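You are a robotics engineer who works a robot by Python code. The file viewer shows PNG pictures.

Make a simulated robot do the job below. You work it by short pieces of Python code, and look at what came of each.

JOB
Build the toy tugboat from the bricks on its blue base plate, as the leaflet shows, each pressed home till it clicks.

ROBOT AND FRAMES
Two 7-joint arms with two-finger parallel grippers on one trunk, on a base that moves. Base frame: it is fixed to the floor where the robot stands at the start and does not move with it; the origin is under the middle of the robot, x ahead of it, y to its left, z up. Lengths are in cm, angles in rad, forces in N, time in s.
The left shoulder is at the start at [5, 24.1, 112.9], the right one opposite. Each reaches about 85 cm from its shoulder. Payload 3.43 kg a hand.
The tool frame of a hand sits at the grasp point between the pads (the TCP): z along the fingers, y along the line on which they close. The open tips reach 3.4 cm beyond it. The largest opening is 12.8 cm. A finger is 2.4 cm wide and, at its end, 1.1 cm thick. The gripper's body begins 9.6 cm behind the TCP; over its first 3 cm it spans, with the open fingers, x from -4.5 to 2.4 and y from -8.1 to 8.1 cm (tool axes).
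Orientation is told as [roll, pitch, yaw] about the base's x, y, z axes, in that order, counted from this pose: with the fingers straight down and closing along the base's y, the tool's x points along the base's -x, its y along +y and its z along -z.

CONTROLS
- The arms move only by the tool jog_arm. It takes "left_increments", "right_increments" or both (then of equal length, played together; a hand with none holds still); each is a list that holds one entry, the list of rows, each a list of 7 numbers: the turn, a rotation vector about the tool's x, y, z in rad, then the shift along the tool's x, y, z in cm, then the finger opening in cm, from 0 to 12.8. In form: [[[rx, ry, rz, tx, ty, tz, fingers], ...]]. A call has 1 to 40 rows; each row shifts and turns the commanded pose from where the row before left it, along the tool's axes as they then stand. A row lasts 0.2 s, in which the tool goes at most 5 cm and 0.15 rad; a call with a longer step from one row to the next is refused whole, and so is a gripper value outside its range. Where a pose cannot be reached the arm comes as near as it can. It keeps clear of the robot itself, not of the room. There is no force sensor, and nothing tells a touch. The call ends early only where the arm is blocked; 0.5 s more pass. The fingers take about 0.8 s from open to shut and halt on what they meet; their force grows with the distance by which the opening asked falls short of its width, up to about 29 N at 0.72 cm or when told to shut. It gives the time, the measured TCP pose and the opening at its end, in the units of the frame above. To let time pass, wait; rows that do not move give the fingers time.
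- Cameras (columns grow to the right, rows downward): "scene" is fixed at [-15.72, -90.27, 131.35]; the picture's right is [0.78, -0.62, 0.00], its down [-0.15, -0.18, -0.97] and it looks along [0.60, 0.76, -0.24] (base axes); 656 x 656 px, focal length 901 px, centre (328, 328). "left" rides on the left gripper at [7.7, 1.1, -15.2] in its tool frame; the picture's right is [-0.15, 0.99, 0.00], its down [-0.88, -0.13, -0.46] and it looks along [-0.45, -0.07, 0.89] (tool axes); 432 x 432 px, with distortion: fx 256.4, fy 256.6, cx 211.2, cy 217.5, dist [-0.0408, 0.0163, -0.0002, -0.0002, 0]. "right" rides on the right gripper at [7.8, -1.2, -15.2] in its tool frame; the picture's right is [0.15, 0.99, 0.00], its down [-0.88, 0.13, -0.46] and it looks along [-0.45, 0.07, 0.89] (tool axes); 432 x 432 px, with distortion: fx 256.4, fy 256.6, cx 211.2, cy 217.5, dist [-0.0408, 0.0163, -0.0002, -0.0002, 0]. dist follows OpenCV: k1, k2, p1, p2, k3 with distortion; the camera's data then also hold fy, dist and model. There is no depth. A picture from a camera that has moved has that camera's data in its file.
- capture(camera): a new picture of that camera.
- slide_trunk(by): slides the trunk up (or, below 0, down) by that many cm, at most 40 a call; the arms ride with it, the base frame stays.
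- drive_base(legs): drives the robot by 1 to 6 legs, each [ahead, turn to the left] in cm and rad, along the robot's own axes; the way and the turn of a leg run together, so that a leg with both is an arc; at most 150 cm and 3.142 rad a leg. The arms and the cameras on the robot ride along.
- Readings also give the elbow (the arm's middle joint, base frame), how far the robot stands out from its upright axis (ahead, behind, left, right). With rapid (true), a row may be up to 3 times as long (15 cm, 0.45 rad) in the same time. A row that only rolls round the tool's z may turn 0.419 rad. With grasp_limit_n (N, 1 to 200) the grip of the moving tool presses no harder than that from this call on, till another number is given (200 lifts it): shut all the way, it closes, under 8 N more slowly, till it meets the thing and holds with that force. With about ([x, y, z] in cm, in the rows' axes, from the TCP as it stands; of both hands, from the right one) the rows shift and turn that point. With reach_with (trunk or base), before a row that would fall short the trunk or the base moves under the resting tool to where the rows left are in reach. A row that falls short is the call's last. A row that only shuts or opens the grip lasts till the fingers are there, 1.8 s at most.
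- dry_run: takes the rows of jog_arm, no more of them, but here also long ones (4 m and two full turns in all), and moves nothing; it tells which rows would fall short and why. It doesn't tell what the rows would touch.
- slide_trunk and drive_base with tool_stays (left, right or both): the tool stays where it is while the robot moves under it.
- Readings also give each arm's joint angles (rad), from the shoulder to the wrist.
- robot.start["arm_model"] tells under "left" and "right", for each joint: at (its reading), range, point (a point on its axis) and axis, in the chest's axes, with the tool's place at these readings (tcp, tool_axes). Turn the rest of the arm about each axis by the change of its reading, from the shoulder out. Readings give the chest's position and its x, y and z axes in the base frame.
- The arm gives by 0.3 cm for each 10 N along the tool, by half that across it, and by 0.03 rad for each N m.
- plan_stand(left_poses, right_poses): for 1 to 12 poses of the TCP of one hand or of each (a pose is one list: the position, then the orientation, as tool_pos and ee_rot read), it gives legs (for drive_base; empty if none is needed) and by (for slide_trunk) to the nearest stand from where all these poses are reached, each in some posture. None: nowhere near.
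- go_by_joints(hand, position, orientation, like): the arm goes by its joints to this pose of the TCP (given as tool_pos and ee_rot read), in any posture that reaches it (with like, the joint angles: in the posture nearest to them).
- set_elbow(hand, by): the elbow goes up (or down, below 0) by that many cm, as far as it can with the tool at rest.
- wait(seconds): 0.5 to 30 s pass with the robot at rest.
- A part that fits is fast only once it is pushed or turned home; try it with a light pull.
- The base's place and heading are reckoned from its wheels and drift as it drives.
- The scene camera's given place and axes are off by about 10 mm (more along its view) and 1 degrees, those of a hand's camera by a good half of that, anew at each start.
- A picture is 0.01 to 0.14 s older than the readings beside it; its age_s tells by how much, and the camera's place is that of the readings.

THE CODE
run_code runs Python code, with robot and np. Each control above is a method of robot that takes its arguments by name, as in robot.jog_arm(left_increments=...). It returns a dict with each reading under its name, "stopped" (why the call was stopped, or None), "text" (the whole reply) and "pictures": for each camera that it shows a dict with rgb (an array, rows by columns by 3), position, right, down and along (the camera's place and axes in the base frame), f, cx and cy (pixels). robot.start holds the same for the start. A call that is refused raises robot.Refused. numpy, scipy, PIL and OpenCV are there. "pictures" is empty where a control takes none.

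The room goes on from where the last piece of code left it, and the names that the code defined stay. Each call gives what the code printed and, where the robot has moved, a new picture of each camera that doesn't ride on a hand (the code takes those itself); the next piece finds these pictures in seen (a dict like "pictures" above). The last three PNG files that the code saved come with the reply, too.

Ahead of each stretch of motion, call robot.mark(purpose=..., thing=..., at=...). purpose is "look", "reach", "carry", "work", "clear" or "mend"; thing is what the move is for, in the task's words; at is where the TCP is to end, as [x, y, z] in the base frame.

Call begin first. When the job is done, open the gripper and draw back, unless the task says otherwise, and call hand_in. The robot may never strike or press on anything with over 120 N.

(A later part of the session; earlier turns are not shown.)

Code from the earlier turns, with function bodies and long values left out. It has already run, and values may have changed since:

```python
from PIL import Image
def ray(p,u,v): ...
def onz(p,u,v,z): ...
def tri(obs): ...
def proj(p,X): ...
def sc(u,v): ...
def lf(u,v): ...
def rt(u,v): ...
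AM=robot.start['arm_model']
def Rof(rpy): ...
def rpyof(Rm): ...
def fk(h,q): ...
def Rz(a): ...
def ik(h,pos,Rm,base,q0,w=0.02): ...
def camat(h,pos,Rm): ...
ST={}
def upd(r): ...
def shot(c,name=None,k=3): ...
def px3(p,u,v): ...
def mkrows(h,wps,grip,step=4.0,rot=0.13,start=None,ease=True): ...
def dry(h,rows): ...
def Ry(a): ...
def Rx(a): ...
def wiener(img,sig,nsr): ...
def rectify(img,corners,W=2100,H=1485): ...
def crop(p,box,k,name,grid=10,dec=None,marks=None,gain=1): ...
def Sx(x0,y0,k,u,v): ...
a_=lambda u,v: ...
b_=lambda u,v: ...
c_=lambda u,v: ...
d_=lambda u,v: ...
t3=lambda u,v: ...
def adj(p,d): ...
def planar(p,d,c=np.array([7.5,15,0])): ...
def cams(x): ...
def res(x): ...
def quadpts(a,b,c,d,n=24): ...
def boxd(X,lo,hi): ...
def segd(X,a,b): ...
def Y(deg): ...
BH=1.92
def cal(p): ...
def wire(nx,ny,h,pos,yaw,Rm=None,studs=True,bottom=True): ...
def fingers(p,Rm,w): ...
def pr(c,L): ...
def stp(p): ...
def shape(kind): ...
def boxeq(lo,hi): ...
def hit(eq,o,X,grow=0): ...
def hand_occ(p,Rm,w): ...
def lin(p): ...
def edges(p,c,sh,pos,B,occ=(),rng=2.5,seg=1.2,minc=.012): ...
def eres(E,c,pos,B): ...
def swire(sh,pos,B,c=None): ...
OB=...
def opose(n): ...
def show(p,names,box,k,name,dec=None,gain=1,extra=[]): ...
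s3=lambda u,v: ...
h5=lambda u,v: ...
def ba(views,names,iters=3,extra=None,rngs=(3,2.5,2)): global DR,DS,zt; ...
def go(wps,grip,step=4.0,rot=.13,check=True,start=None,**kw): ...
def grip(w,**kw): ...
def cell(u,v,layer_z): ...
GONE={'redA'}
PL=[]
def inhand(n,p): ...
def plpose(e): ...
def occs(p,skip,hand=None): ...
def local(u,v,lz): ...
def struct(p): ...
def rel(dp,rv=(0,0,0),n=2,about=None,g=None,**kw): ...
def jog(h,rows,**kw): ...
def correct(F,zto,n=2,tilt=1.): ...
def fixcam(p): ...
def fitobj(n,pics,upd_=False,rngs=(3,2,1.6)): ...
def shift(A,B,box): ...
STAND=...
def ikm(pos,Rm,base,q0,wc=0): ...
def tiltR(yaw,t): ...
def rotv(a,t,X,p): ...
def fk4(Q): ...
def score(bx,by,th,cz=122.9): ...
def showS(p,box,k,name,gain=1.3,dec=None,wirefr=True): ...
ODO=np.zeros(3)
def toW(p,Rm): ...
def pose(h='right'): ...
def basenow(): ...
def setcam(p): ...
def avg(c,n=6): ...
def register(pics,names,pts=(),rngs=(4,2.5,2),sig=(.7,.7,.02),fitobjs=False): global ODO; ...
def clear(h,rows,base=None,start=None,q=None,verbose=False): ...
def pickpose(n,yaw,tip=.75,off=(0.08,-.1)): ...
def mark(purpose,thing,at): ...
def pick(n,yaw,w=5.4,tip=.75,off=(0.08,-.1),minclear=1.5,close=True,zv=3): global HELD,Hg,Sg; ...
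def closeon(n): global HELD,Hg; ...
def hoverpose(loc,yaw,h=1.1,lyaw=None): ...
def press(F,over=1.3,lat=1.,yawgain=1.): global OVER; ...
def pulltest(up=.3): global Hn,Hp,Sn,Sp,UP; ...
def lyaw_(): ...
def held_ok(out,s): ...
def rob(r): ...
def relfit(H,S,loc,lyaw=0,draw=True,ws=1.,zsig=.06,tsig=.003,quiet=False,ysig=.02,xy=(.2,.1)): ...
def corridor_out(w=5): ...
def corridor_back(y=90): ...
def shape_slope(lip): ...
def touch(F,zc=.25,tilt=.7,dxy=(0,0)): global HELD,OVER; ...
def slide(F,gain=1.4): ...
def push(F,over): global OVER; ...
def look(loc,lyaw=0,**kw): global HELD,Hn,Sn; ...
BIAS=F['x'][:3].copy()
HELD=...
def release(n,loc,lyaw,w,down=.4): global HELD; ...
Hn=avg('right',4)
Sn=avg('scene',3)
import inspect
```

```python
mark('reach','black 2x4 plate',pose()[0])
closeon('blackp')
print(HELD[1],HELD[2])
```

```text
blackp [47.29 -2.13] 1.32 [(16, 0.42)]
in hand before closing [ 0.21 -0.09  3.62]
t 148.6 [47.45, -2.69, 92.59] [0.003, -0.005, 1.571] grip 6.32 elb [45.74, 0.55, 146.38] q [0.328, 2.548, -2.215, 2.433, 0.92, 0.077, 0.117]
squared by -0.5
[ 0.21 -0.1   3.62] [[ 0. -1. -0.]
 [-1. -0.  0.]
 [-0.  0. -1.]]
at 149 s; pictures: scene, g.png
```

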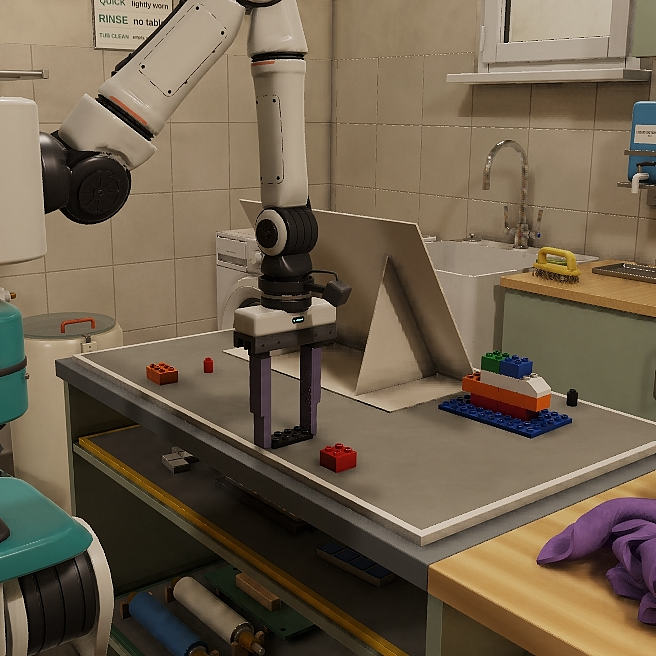

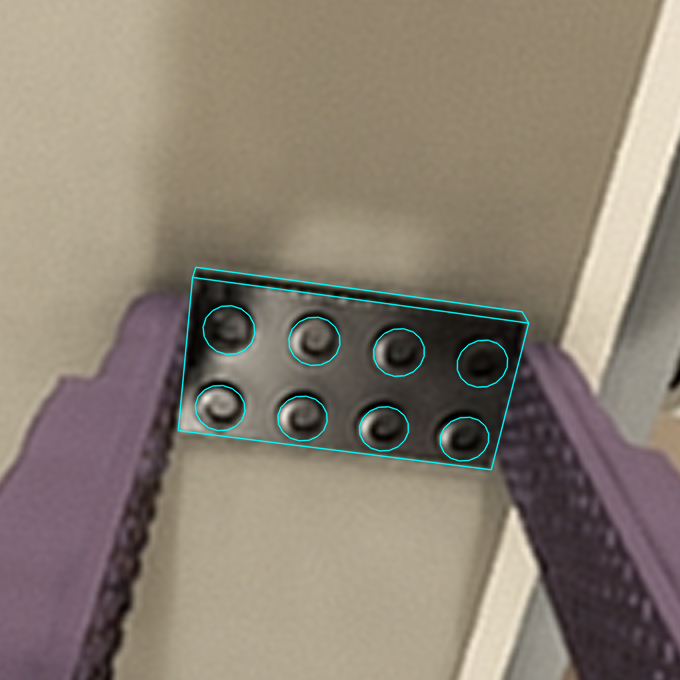

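```python
loc=local(5.5,2.5,4*BH)
py=np.degrees(OB['plate'][3])
ph,Rh=hoverpose(loc,90+py,1.2);ph=ph-BIAS
print(ph,py)
wps=[((47.9,-2.3,93.7),Y(91),0,1.5),((54,-5.5,96.0),Y(91),0,3),((62,-10,99.5),Y(92),0,3.5),((69.5,-14,102.8),Y(93),0,3.5),(ph,Rh,0,2.5)]
rows=mkrows('right',wps,0)
print(len(rows));print(dry('right',rows));clear('right',rows,verbose=True)
```

```text
[ 76.96 -14.63 102.05] 3.12158287256391
12
every row is in reach
[48.  -2.4 93.8] [16.4 15.6 17.7 17.6 17.7 -0. ] [ 0.18  2.52 -2.18  2.42  1.09  0.21 -0.02] lim 2 0.05 elb [ 46.   5. 147.]
[50.  -3.4 94.7] [15.2 13.9 15.7 15.6 15.8 -0. ] [ 0.07  2.47 -2.17  2.34  1.02  0.35  0.08] lim 2 0.09 elb [ 47.   8. 146.]
[52.9 -4.9 95.6] [13.9 10.9 13.3 12.9 13.3 -0. ] [-0.01  2.42 -2.17  2.23  0.96  0.48  0.18] lim 2 0.14 elb [ 48.   9. 145.]
[55.6 -6.4 96.7] [13.5  8.1 11.4 10.5 11.3 -0. ] [-0.06  2.38 -2.18  2.11  0.91  0.6   0.26] lim 2 0.18 elb [ 49.  10. 144.]
[58.4 -8.  97.9] [11.6  5.2 10.2  8.5  9.9 -0. ] [-0.08  2.34 -2.21  1.99  0.86  0.71  0.32] lim 2 0.22 elb [ 50.  11. 143.]
[61.3 -9.6 99.2] [ 9.7  3.2  9.9  7.   9.2 -0. ] [-0.08  2.3  -2.25  1.85  0.83  0.81  0.38] lim 2 0.27 elb [ 51.  11. 142.]
[ 64.1 -11.3 100.6] [ 8.8  4.1 10.8  6.5  9.7 -0. ] [-0.06  2.25 -2.31  1.7   0.8   0.91  0.43] lim 3 0.25 elb [ 52.  10. 141.]
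[ 67.  -13.1 102.1] [ 9.4  6.  12.5  7.2 11.  -0. ] [-0.01  2.2  -2.39  1.54  0.78  1.02  0.48] lim 3 0.17 elb [ 53.   9. 140.]
[ 69.7 -14.  102.8] [10.3  7.  13.6  8.  11.5 -0. ] [ 0.04  2.15 -2.46  1.39  0.78  1.1   0.53] lim 3 0.11 elb [ 53.   8. 139.]
[ 72.2 -14.3 102.8] [10.7  7.5 14.   8.6 11.2 -0. ] [ 0.1   2.09 -2.52  1.25  0.77  1.16  0.6 ] lim 3 0.05 elb [ 54.   7. 137.]
[ 74.7 -14.6 102.6] [11.   7.8 14.5  9.5 11.5 -0. ] [ 0.32  2.13 -2.52  1.1   0.54  1.14  0.76] lim 3 0.05 elb [ 54.   4. 137.]
[ 77.  -14.6 102.1] [11.1  8.  15.1 10.4 11.3 -0. ] [ 0.51  2.14 -2.52  0.95  0.34  1.16  0.9 ] lim 3 0.05 elb [ 53.   1. 136.]
clear fingers,body,cam,wrist,forearm,-ikerr [ 8.8   3.17  9.9   6.52  9.23 -0.  ] at [ 6  5  5  6  5 10] q_end [ 0.51  2.14 -2.52  0.95  0.34  1.16  0.9 ] elb [ 53.47   1.13 135.88]
at 149 s; pictures: scene
```

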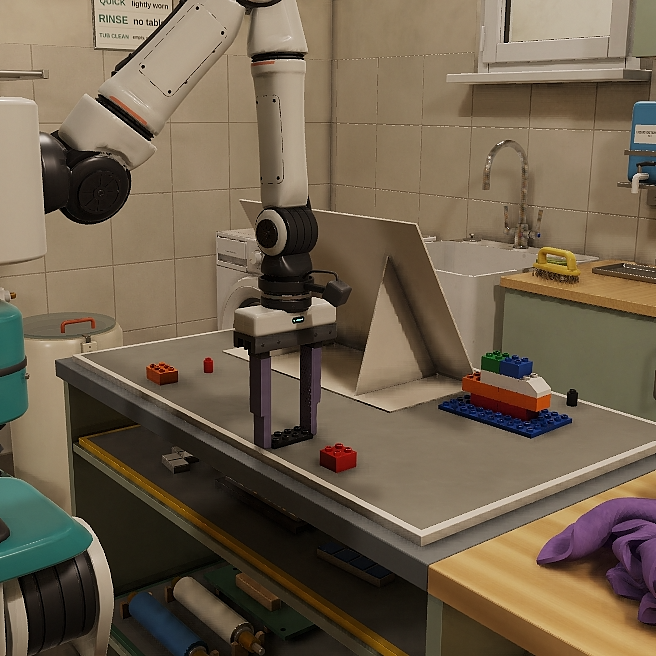

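```python
wps=[((47.9,-2.4,93.7),Y(91),0,1.5),((54,-6.5,96.0),Y(91),0,3),((62,-11.5,99.3),Y(92),0,3.5),((69.5,-14.2,102.6),Y(93),0,3.5),(ph,Rh,0,2.5)]
rows=mkrows('right',wps,0);clear('right',rows)
mark('carry','black 2x4 plate',ph)
go(wps,0)
LY=lyaw_();print(LY)
F=look(loc,LY)
```

```text
clear fingers,body,cam,wrist,forearm,-ikerr [ 9.92  4.58 11.28  7.59 10.09 -0.  ] at [ 7  5  5  6  5 10] q_end [ 0.51  2.14 -2.52  0.95  0.34  1.16  0.9 ] elb [ 53.47   1.13 135.88]
t 151.5 [76.96, -15.87, 102.13] [0.003, 0.007, 1.608] grip 6.32 elb [54.07, 1.32, 135.38] q [0.463, 2.108, -2.557, 0.944, 0.433, 1.182, 0.866]
   err [ 0.01 -0.05  0.08] [-7.  3. -3.] mrad
-0.0
plate [ 77.38 -13.37] 3.1 [(42, 0.17)]
offset [-0.184 -0.213  1.269] rot deg [-0.57  0.04 -0.05] | cam [ 0.282 -0.225  0.066] [1.2 0.9 1.2] inhand d [-0.02   0.006  0.001] [ 0.4  0.  -0.3] bias [ 0.05 -0.12]
   edges [(24, 0.22), (2, 1.11), (2, 0.42), (7, 0.52), (6, 0.62), (6, 0.9), (17, 0.37), (6, 0.45), (5, 0.18)] held 24 0.48 scene 15 0.36
at 151 s; pictures: scene, fit.png
```

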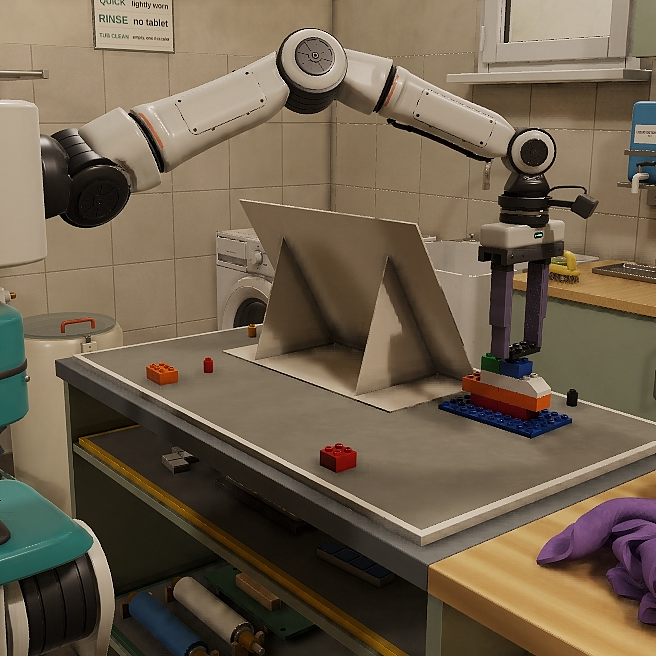

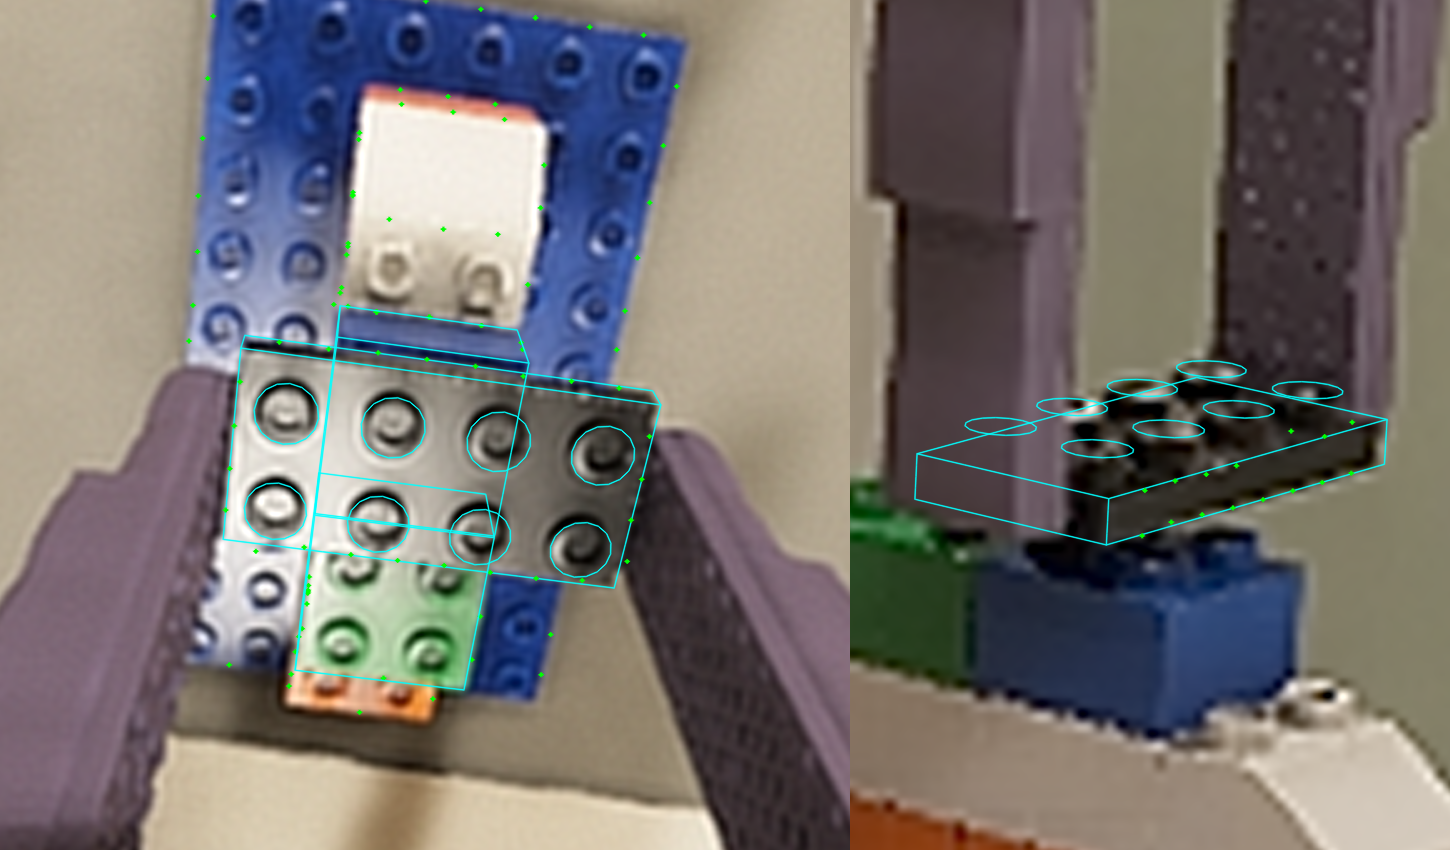

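```python
mark('carry','black 2x4 plate',pose()[0]-[0,0,1.0])
touch(F)
F=look(loc,LY)
```

```text
t 152.7 [76.97, -15.6, 101.46] [-0.001, -0.001, 1.607] grip 6.32 elb [53.56, -0.33, 135.75] q [0.562, 2.152, -2.491, 0.939, 0.269, 1.143, 0.941]
plate [ 77.38 -13.36] 3.07 [(41, 0.18)]
offset [0.049 0.063 0.538] rot deg [-0.21 -0.23  0.32] | cam [ 0.326 -0.224  0.15 ] [0.5 1.4 5.6] inhand d [ 0.003 -0.011  0.007] [ 0.3  0.1 -3.1] bias [ 0.08 -0.14]
   edges [(24, 0.22), (2, 0.22), (3, 0.7), (7, 0.55), (6, 0.66), (6, 0.77), (16, 0.45), (6, 0.69), (5, 0.18)] held 22 0.34 scene 13 0.55
at 153 s; pictures: scene, fit.png
```

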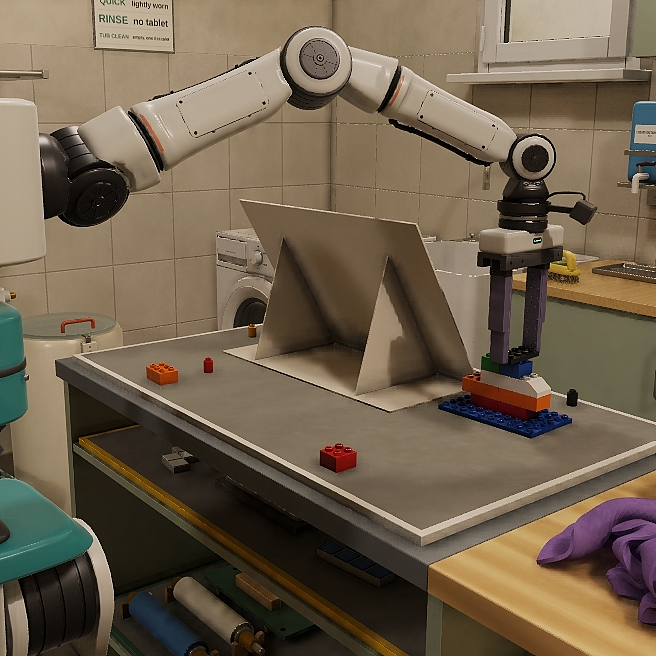

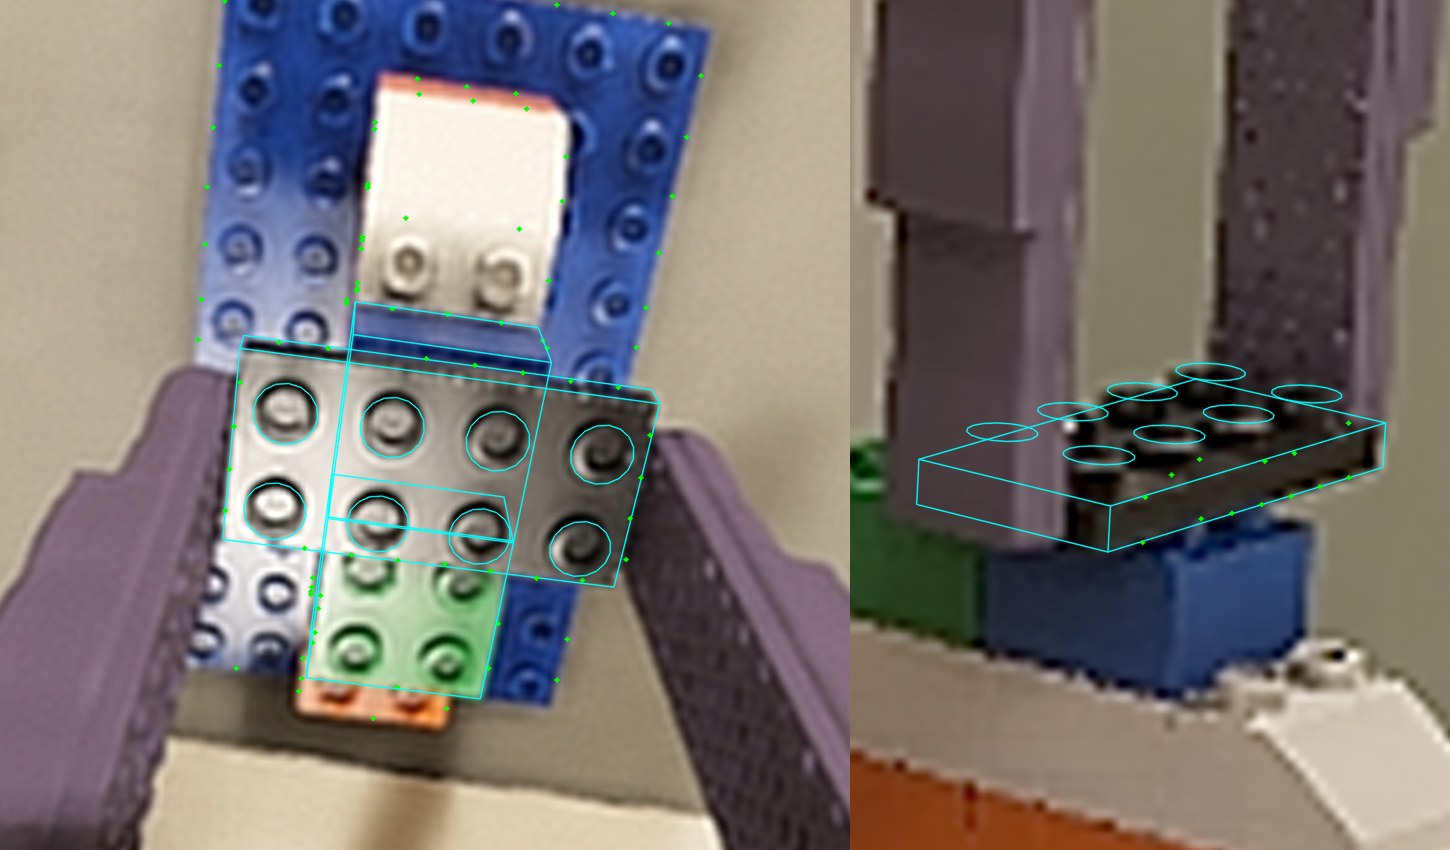

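```python
F1=look(loc,LY,draw=False);F2=relfit(Hn,None,loc,LY,draw=False);F3=relfit(Hn,Sn,loc,LY,ws=2,draw=False)
c=F1['c']
M=[]
for s_,pos,B,k in struct(Hn): M+=swire(s_,pos,B,c)
crop(Hn,(165,90,285,250),7,'a',marks=M,dec=(1,.01))
crop(Hn,(165,90,285,250),7,'b')
```

```text
plate [ 77.38 -13.36] 3.07 [(41, 0.18)]
offset [0.041 0.066 0.536] rot deg [-0.21 -0.23  0.42] | cam [ 0.328 -0.223  0.151] [0.5 1.4 5.6] inhand d [ 0.001 -0.002  0.011] [ 0.3  0.  -4.8] bias [ 0.09 -0.17]
   edges [(24, 0.23), (2, 0.22), (3, 0.69), (7, 0.55), (6, 0.66), (6, 0.77), (15, 0.36), (6, 0.68), (5, 0.18)] held 19 0.36 scene 13 0.54
offset [0.048 0.07  0.511] rot deg [-0.21 -0.22  0.28] | cam [ 0.326 -0.219  0.132] [0.5 1.5 5.6] inhand d [ 0.001 -0.009  0.017] [ 0.1 -0.  -2.4] bias [ 0.07 -0.12]
   edges [(24, 0.23), (2, 0.21), (3, 0.7), (7, 0.55), (6, 0.65), (6, 0.77), (15, 0.35), (6, 0.69), (5, 0.17)] held 22 0.34 scene 0 None
offset [0.049 0.062 0.54 ] rot deg [-0.21 -0.24  0.38] | cam [ 0.327 -0.223  0.149] [0.5 1.4 5.7] inhand d [ 0.006 -0.011  0.004] [ 0.5  0.1 -4. ] bias [ 0.09 -0.14]
   edges [(24, 0.23), (2, 0.22), (3, 0.69), (7, 0.55), (6, 0.66), (6, 0.77), (15, 0.35), (6, 0.69), (5, 0.18)] held 22 0.33 scene 13 0.55
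at 153 s; pictures: a.png, b.png
```

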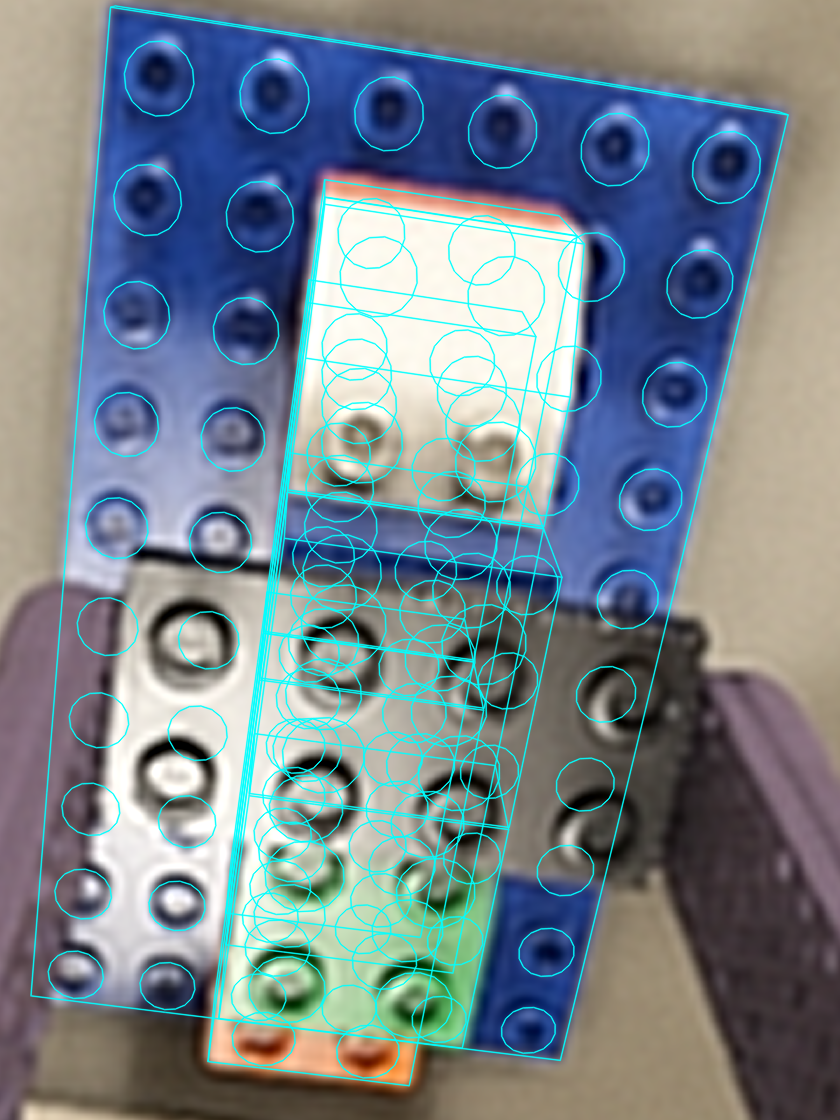

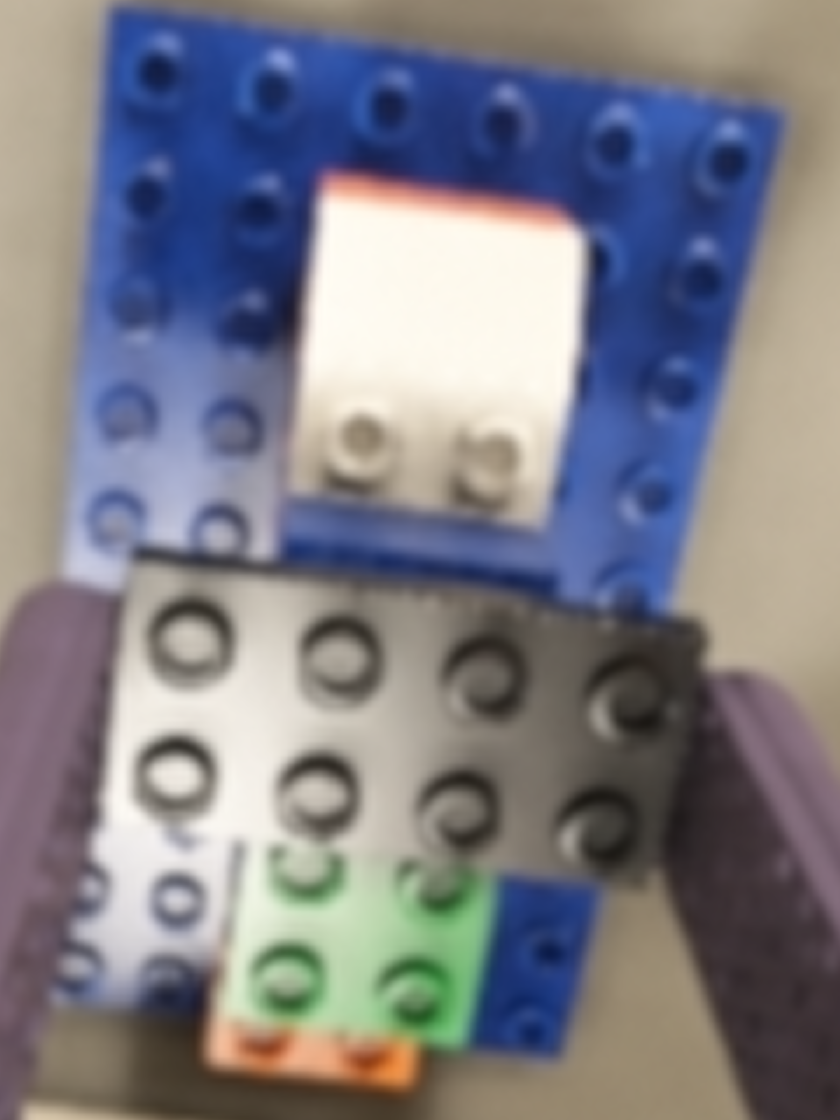

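```python
B0=opose('plate')[1];p,Rm=pose()
d=B0@np.array([-.06,-.11,.15]);rv=Rm.T@np.array([0,0,-.003])
jog('right',[[*map(float,rv/2),*map(float,Rm.T@d/2),0]]*2);OVER=.17
F=look(loc,LY)
```

```text
t 153.4 [77.1, -15.85, 101.51] [0.0, -0.004, 1.609] grip 6.32 elb [53.36, -0.84, 135.77] q [0.602, 2.168, -2.478, 0.93, 0.213, 1.143, 0.962]
plate [ 77.38 -13.37] 3.12 [(42, 0.15)]
offset [-0.003 -0.032  0.557] rot deg [ 0.06 -0.1   0.39] | cam [ 0.279 -0.195  0.065] [0.7 0.8 5.9] inhand d [-0.006 -0.01   0.024] [ 0.2  0.1 -3.1] bias [ 0.12 -0.16]
   edges [(25, 0.25), (2, 0.33), (3, 0.65), (7, 0.6), (6, 0.65), (6, 0.82), (15, 0.37), (6, 0.6), (5, 0.12)] held 20 0.35 scene 16 0.81
at 153 s; pictures: scene, fit.png
```

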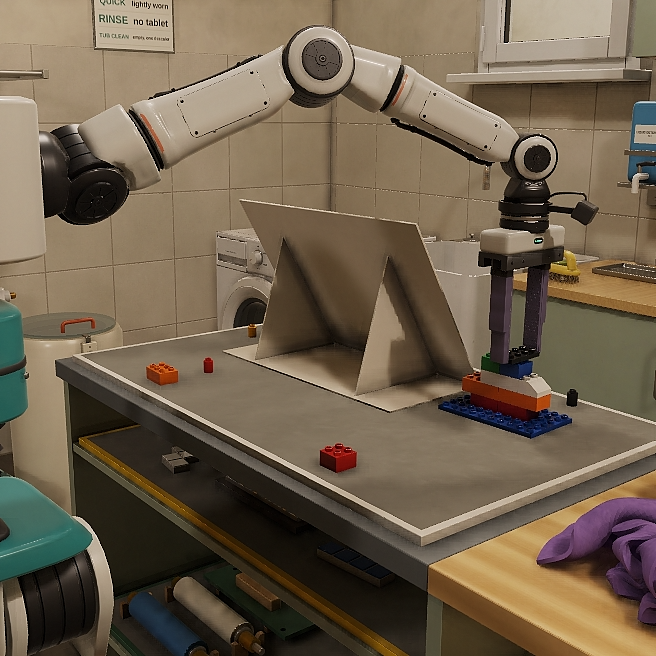

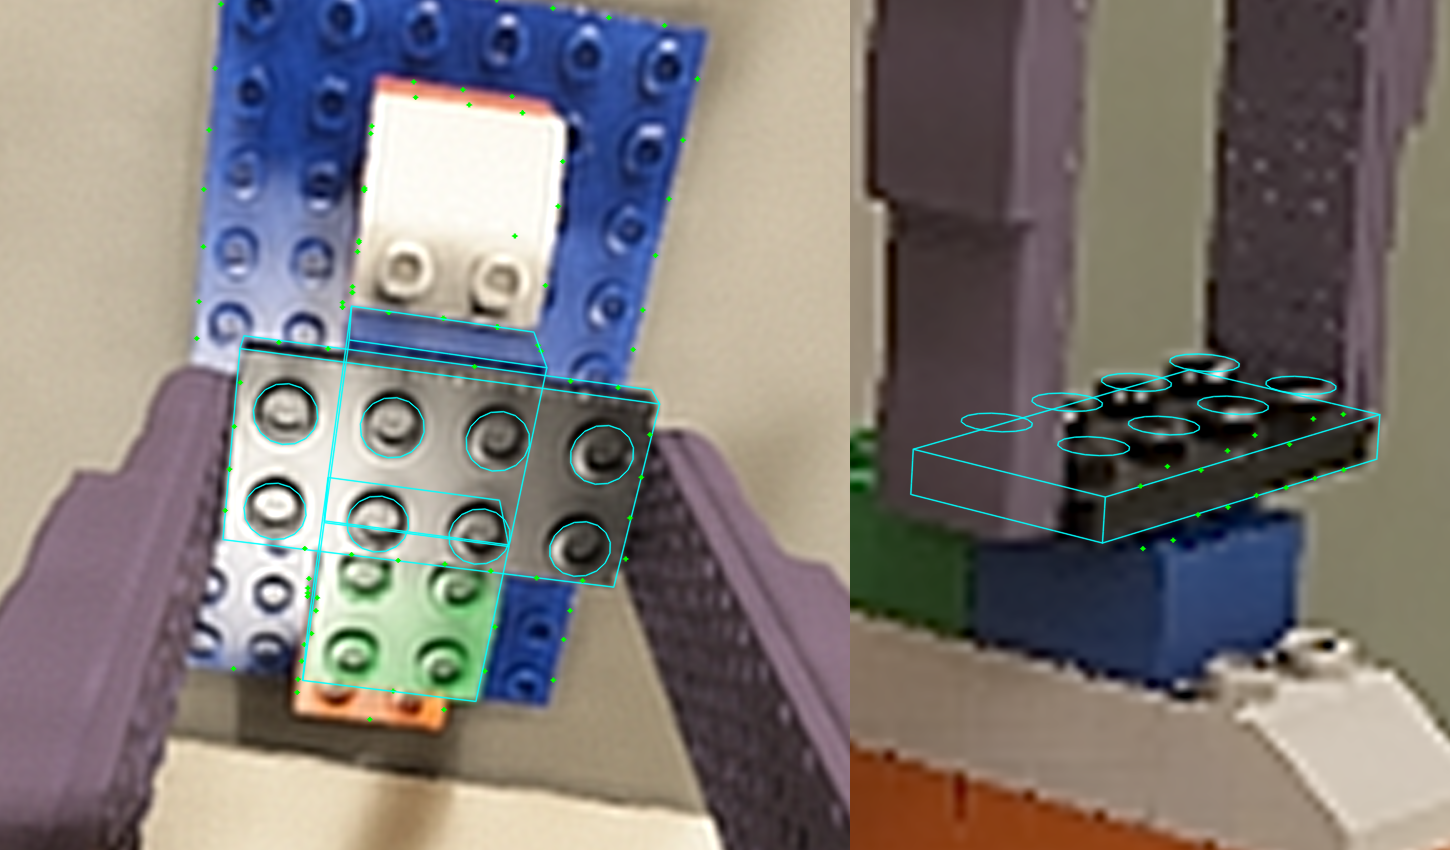

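```python
mark('work','black 2x4 plate',pose()[0]-[0,0,.45])
F0=dict(F);F0['d']=F['d']-[0,0,.1]
push(F0,1.0)
F=look(loc,LY)
```

```text
t 154.7 [76.99, -15.93, 101.05] [-0.003, -0.005, 1.607] grip 6.32 elb [52.58, -2.62, 135.55] q [0.693, 2.211, -2.417, 0.927, 0.049, 1.127, 1.037]
   sank 0.46 expected 0.46
plate [ 77.28 -13.35] 3.04 [(42, 0.19)]
offset [ 0.001 -0.081  0.118] rot deg [ 0.08 -0.29  0.66] | cam [ 0.264 -0.161  0.085] [0.6 1.6 2.1] inhand d [-0.018 -0.01  -0.003] [  0.6   0.1 -11.1] bias [ 0.09 -0.11]
   edges [(24, 0.28), (2, 1.11), (3, 0.71), (7, 0.52), (6, 0.77), (6, 0.78), (17, 0.31), (8, 0.62), (3, 0.08)] held 21 0.4 scene 14 0.5
at 155 s; pictures: scene, fit.png
```

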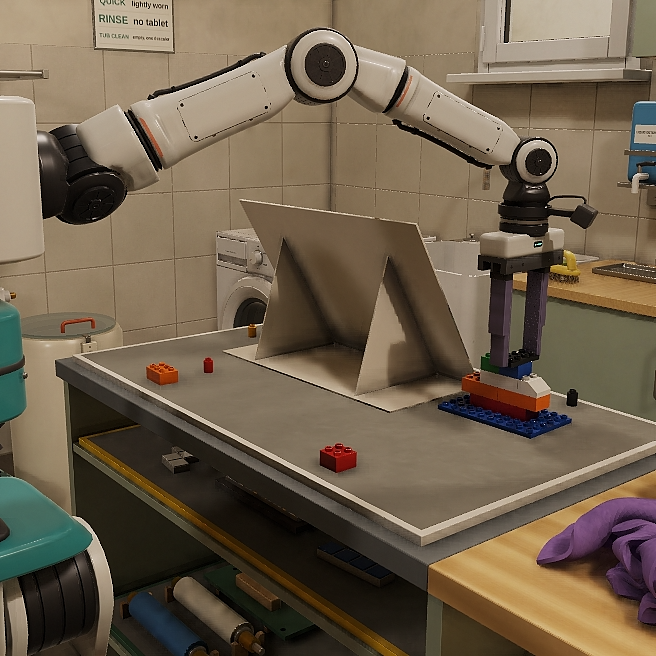

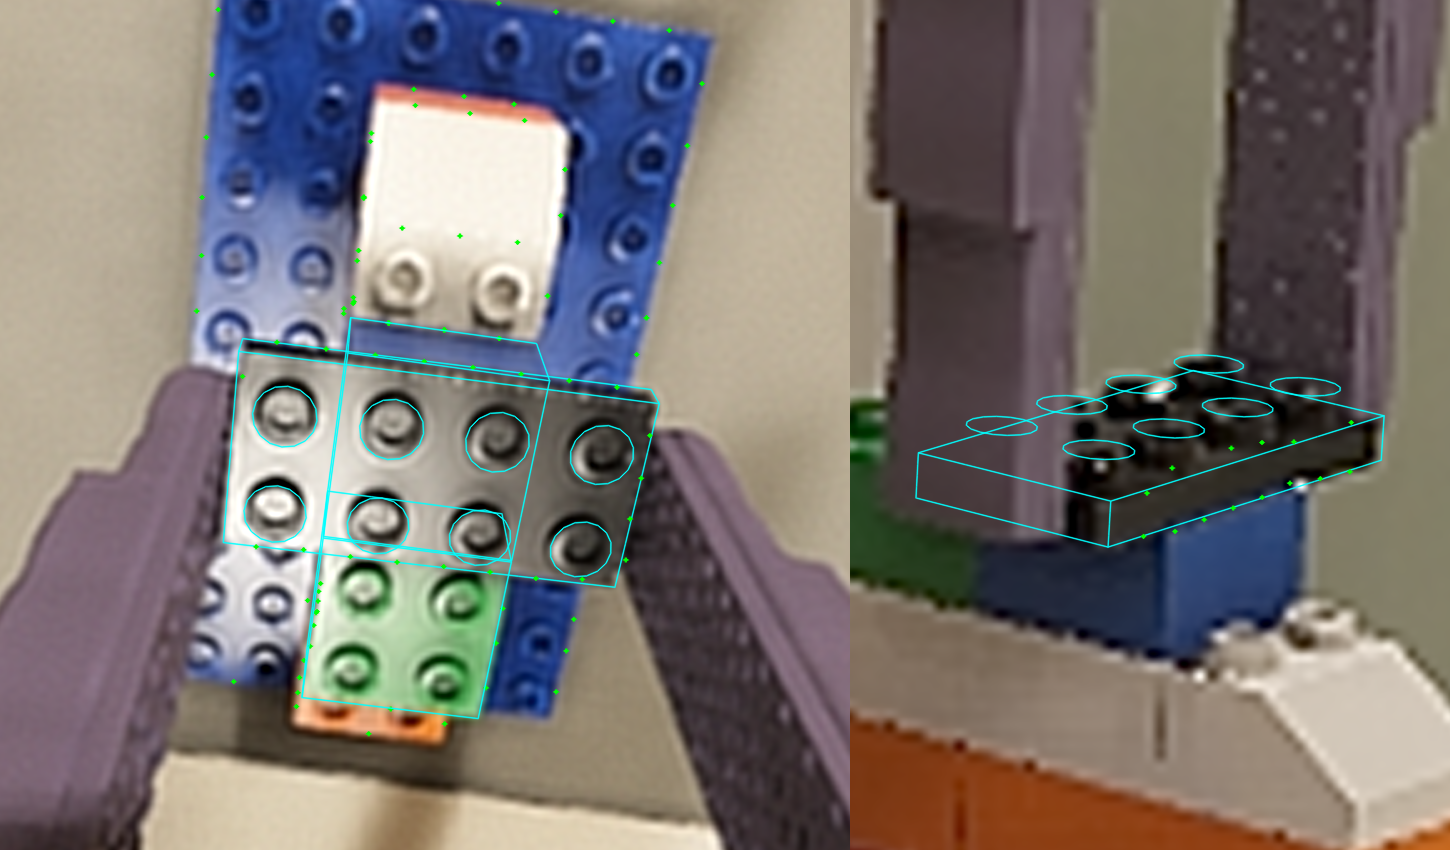

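```python
mark('work','black 2x4 plate',pose()[0]+[0,0,.3])
out,s=pulltest(.3);print(held_ok(out,s))
F=relfit(Hn,Sn,loc,LY)
```

```text
t 155.7 [77.04, -15.75, 101.22] [0.006, -0.004, 1.609] grip 6.32 elb [52.56, -2.86, 135.79] q [0.675, 2.217, -2.407, 0.934, 0.049, 1.134, 1.037]
hand rose 0.17 plate corners in scene px [(array([-0.23, -0.76], dtype=float32), 0.964), (array([-0.37, -0.72], dtype=float32), 0.979), (array([ 0.45, -0.41], dtype=float32), 0.921)]
plate in hand picture (array([-0.03, -0.03], dtype=float32), 0.999)
True
offset [ 0.05  -0.121  0.276] rot deg [0.04 0.12 0.71] | cam [ 0.281 -0.215  0.022] [1.  0.6 2.9] inhand d [-0.001 -0.026 -0.051] [  0.7   0.3 -10.7] bias [ 0.23 -0.12]
   edges [(24, 0.32), (2, 0.36), (3, 0.86), (7, 0.59), (6, 0.64), (6, 0.84), (17, 0.48), (7, 0.66), (3, 0.13)] held 22 0.43 scene 16 0.56
at 156 s; pictures: scene, fit.png
```

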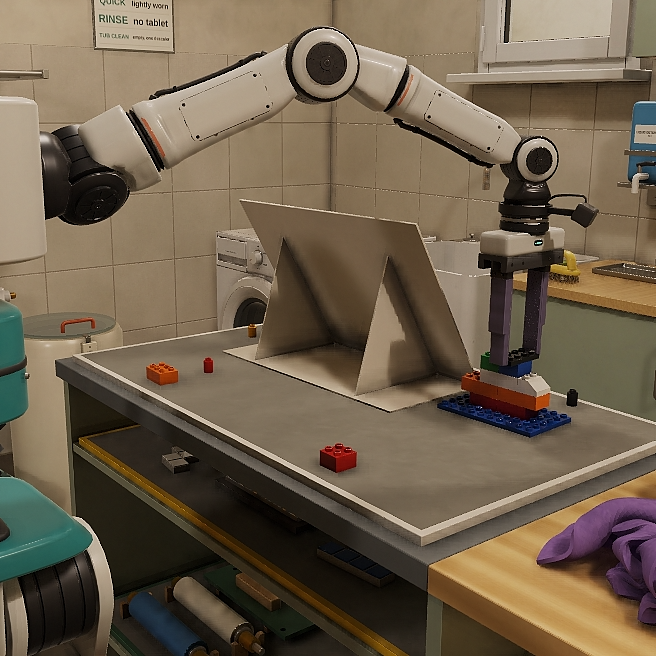

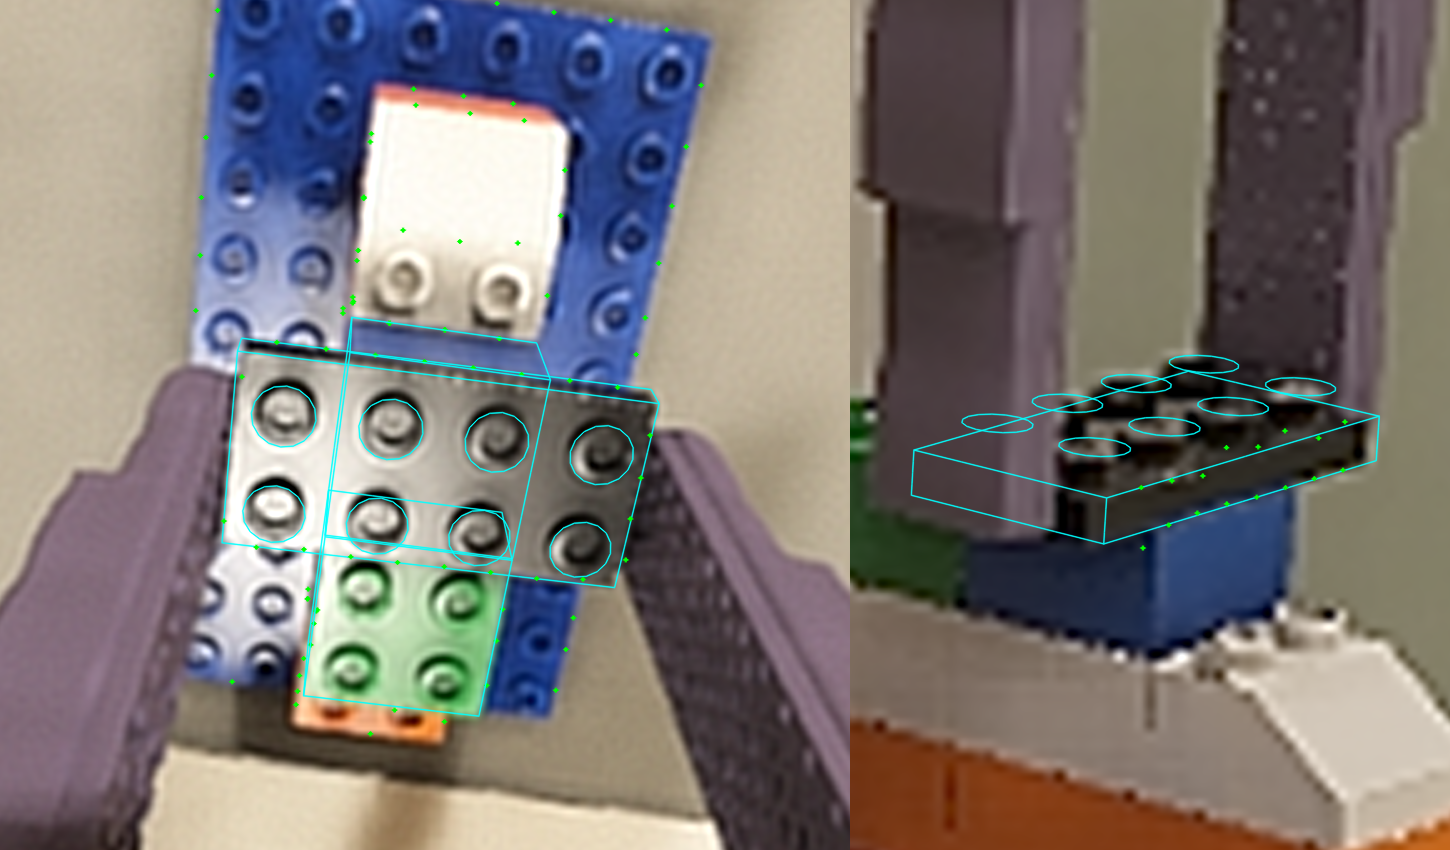

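```python
mark('clear','black 2x4 plate',pose()[0]-[0,0,.2])
release('blackp',loc,LY,7.8,down=.3)
Hn=avg('right',4);Sn=avg('scene',3);fitobj('plate',[Sn],True)
BIAS=np.array([.27,-.19,.07])
print(basenow(),pose())
crop(Hn,(100,60,340,300),4,'a')
print(STAND.shape,STAND.min(0),STAND.max(0))
```

```text
t 156.5 [76.94, -15.85, 100.91] [0.006, -0.004, 1.609] grip 7.78 elb [52.77, -2.7, 135.61] q [0.682, 2.213, -2.412, 0.932, 0.049, 1.131, 1.037]
plate [ 77.27 -13.34] 3.08 [(41, 0.16)]
(np.float64(2.5450175456567568), np.float64(5.258415440836794), np.float64(1.5727261367187708), np.float64(123.03)) (array([ 76.95, -14.65, 100.91]), array([[ 0.05, -1.  , -0.01],
       [-1.  , -0.05,  0.  ],
       [-0.  ,  0.01, -1.  ]]))
(3177, 3) [65.78 -2.45 89.3 ] [ 84.67  39.85 115.74]
at 157 s; pictures: scene, a.png
```

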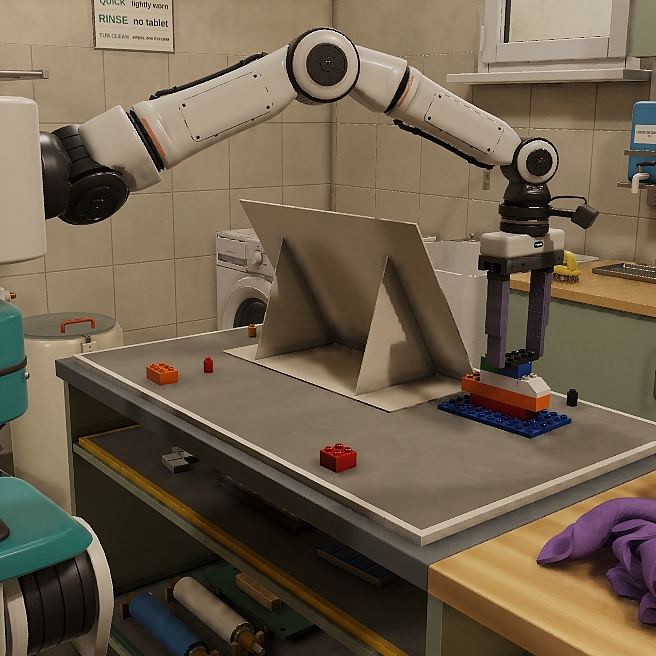

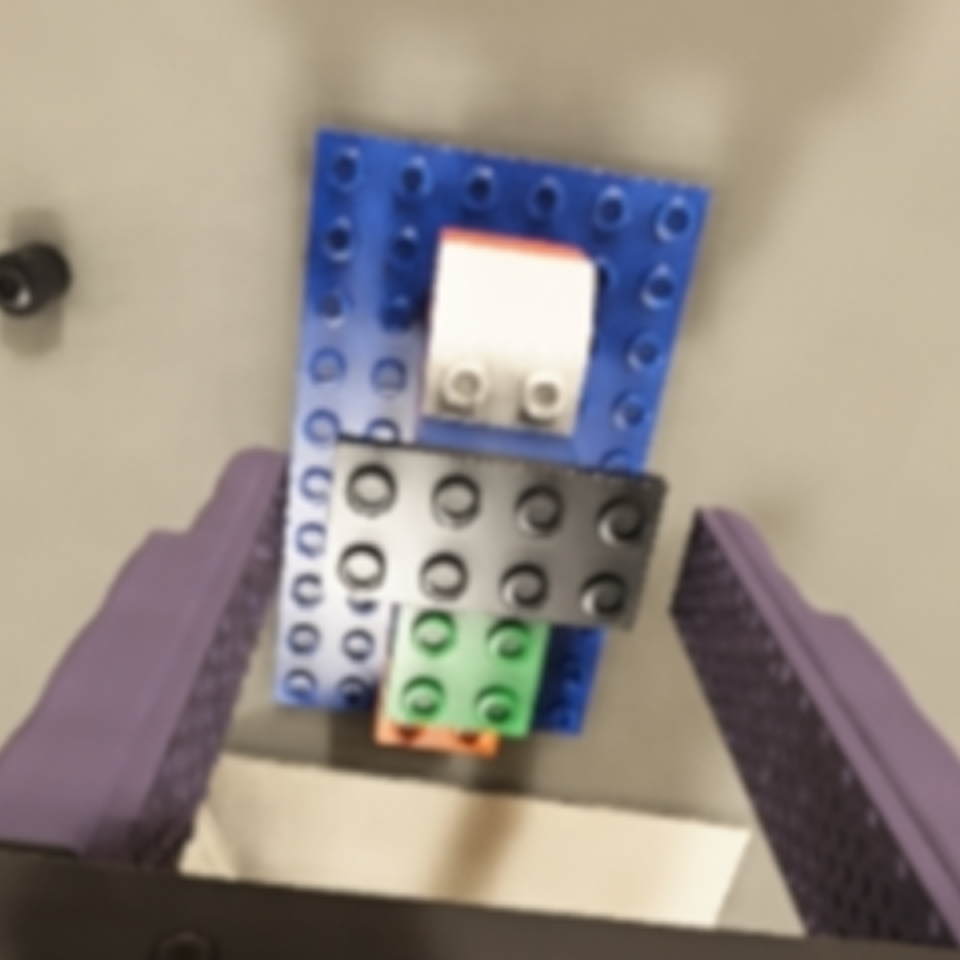

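```python
print({k:v for k,v in ST.items() if k not in('pictures','text','arm_model')})
print(AM['right']['range'])
print(fk('right',np.array(ST['right_joint angles']))[2])
print(ODO)
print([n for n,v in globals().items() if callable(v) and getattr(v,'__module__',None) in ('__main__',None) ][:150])
Sn=avg('scene',4);Image.fromarray(Sn['rgb'].astype(np.uint8)).resize((1312,1312),Image.LANCZOS).save('s.png')
```

```text
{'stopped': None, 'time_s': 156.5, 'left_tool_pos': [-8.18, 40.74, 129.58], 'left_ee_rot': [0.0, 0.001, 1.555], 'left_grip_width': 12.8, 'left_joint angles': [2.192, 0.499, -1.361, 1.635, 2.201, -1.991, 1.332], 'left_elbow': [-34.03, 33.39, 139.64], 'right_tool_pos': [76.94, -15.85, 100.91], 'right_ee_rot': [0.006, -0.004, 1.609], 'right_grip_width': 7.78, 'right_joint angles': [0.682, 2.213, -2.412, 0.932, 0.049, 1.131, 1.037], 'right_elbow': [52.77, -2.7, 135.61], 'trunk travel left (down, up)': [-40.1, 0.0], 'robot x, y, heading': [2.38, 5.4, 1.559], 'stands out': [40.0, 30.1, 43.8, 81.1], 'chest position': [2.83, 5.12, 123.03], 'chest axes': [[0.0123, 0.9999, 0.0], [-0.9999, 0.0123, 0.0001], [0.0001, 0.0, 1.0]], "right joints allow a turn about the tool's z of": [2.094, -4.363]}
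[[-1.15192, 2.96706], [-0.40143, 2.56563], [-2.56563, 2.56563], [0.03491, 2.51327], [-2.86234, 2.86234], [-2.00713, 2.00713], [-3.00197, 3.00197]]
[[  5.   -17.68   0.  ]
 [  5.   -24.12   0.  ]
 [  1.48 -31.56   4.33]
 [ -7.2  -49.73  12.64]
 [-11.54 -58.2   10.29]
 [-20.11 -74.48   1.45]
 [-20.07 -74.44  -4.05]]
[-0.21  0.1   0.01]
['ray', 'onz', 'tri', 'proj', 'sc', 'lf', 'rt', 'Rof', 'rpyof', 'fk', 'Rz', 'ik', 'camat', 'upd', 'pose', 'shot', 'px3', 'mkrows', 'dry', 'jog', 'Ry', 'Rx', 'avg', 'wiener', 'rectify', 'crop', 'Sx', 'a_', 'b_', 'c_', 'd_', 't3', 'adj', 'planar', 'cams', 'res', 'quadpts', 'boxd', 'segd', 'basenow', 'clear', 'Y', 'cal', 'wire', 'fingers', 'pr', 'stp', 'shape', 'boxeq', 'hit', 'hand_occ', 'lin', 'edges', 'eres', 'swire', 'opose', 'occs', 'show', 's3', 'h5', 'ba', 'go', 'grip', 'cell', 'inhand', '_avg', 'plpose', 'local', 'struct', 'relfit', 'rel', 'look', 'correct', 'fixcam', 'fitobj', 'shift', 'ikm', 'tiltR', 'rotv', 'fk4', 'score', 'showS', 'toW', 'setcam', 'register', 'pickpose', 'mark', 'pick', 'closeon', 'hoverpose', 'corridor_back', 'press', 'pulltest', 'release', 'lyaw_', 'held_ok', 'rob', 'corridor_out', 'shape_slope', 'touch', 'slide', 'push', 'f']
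at 157 s; pictures: s.png
```

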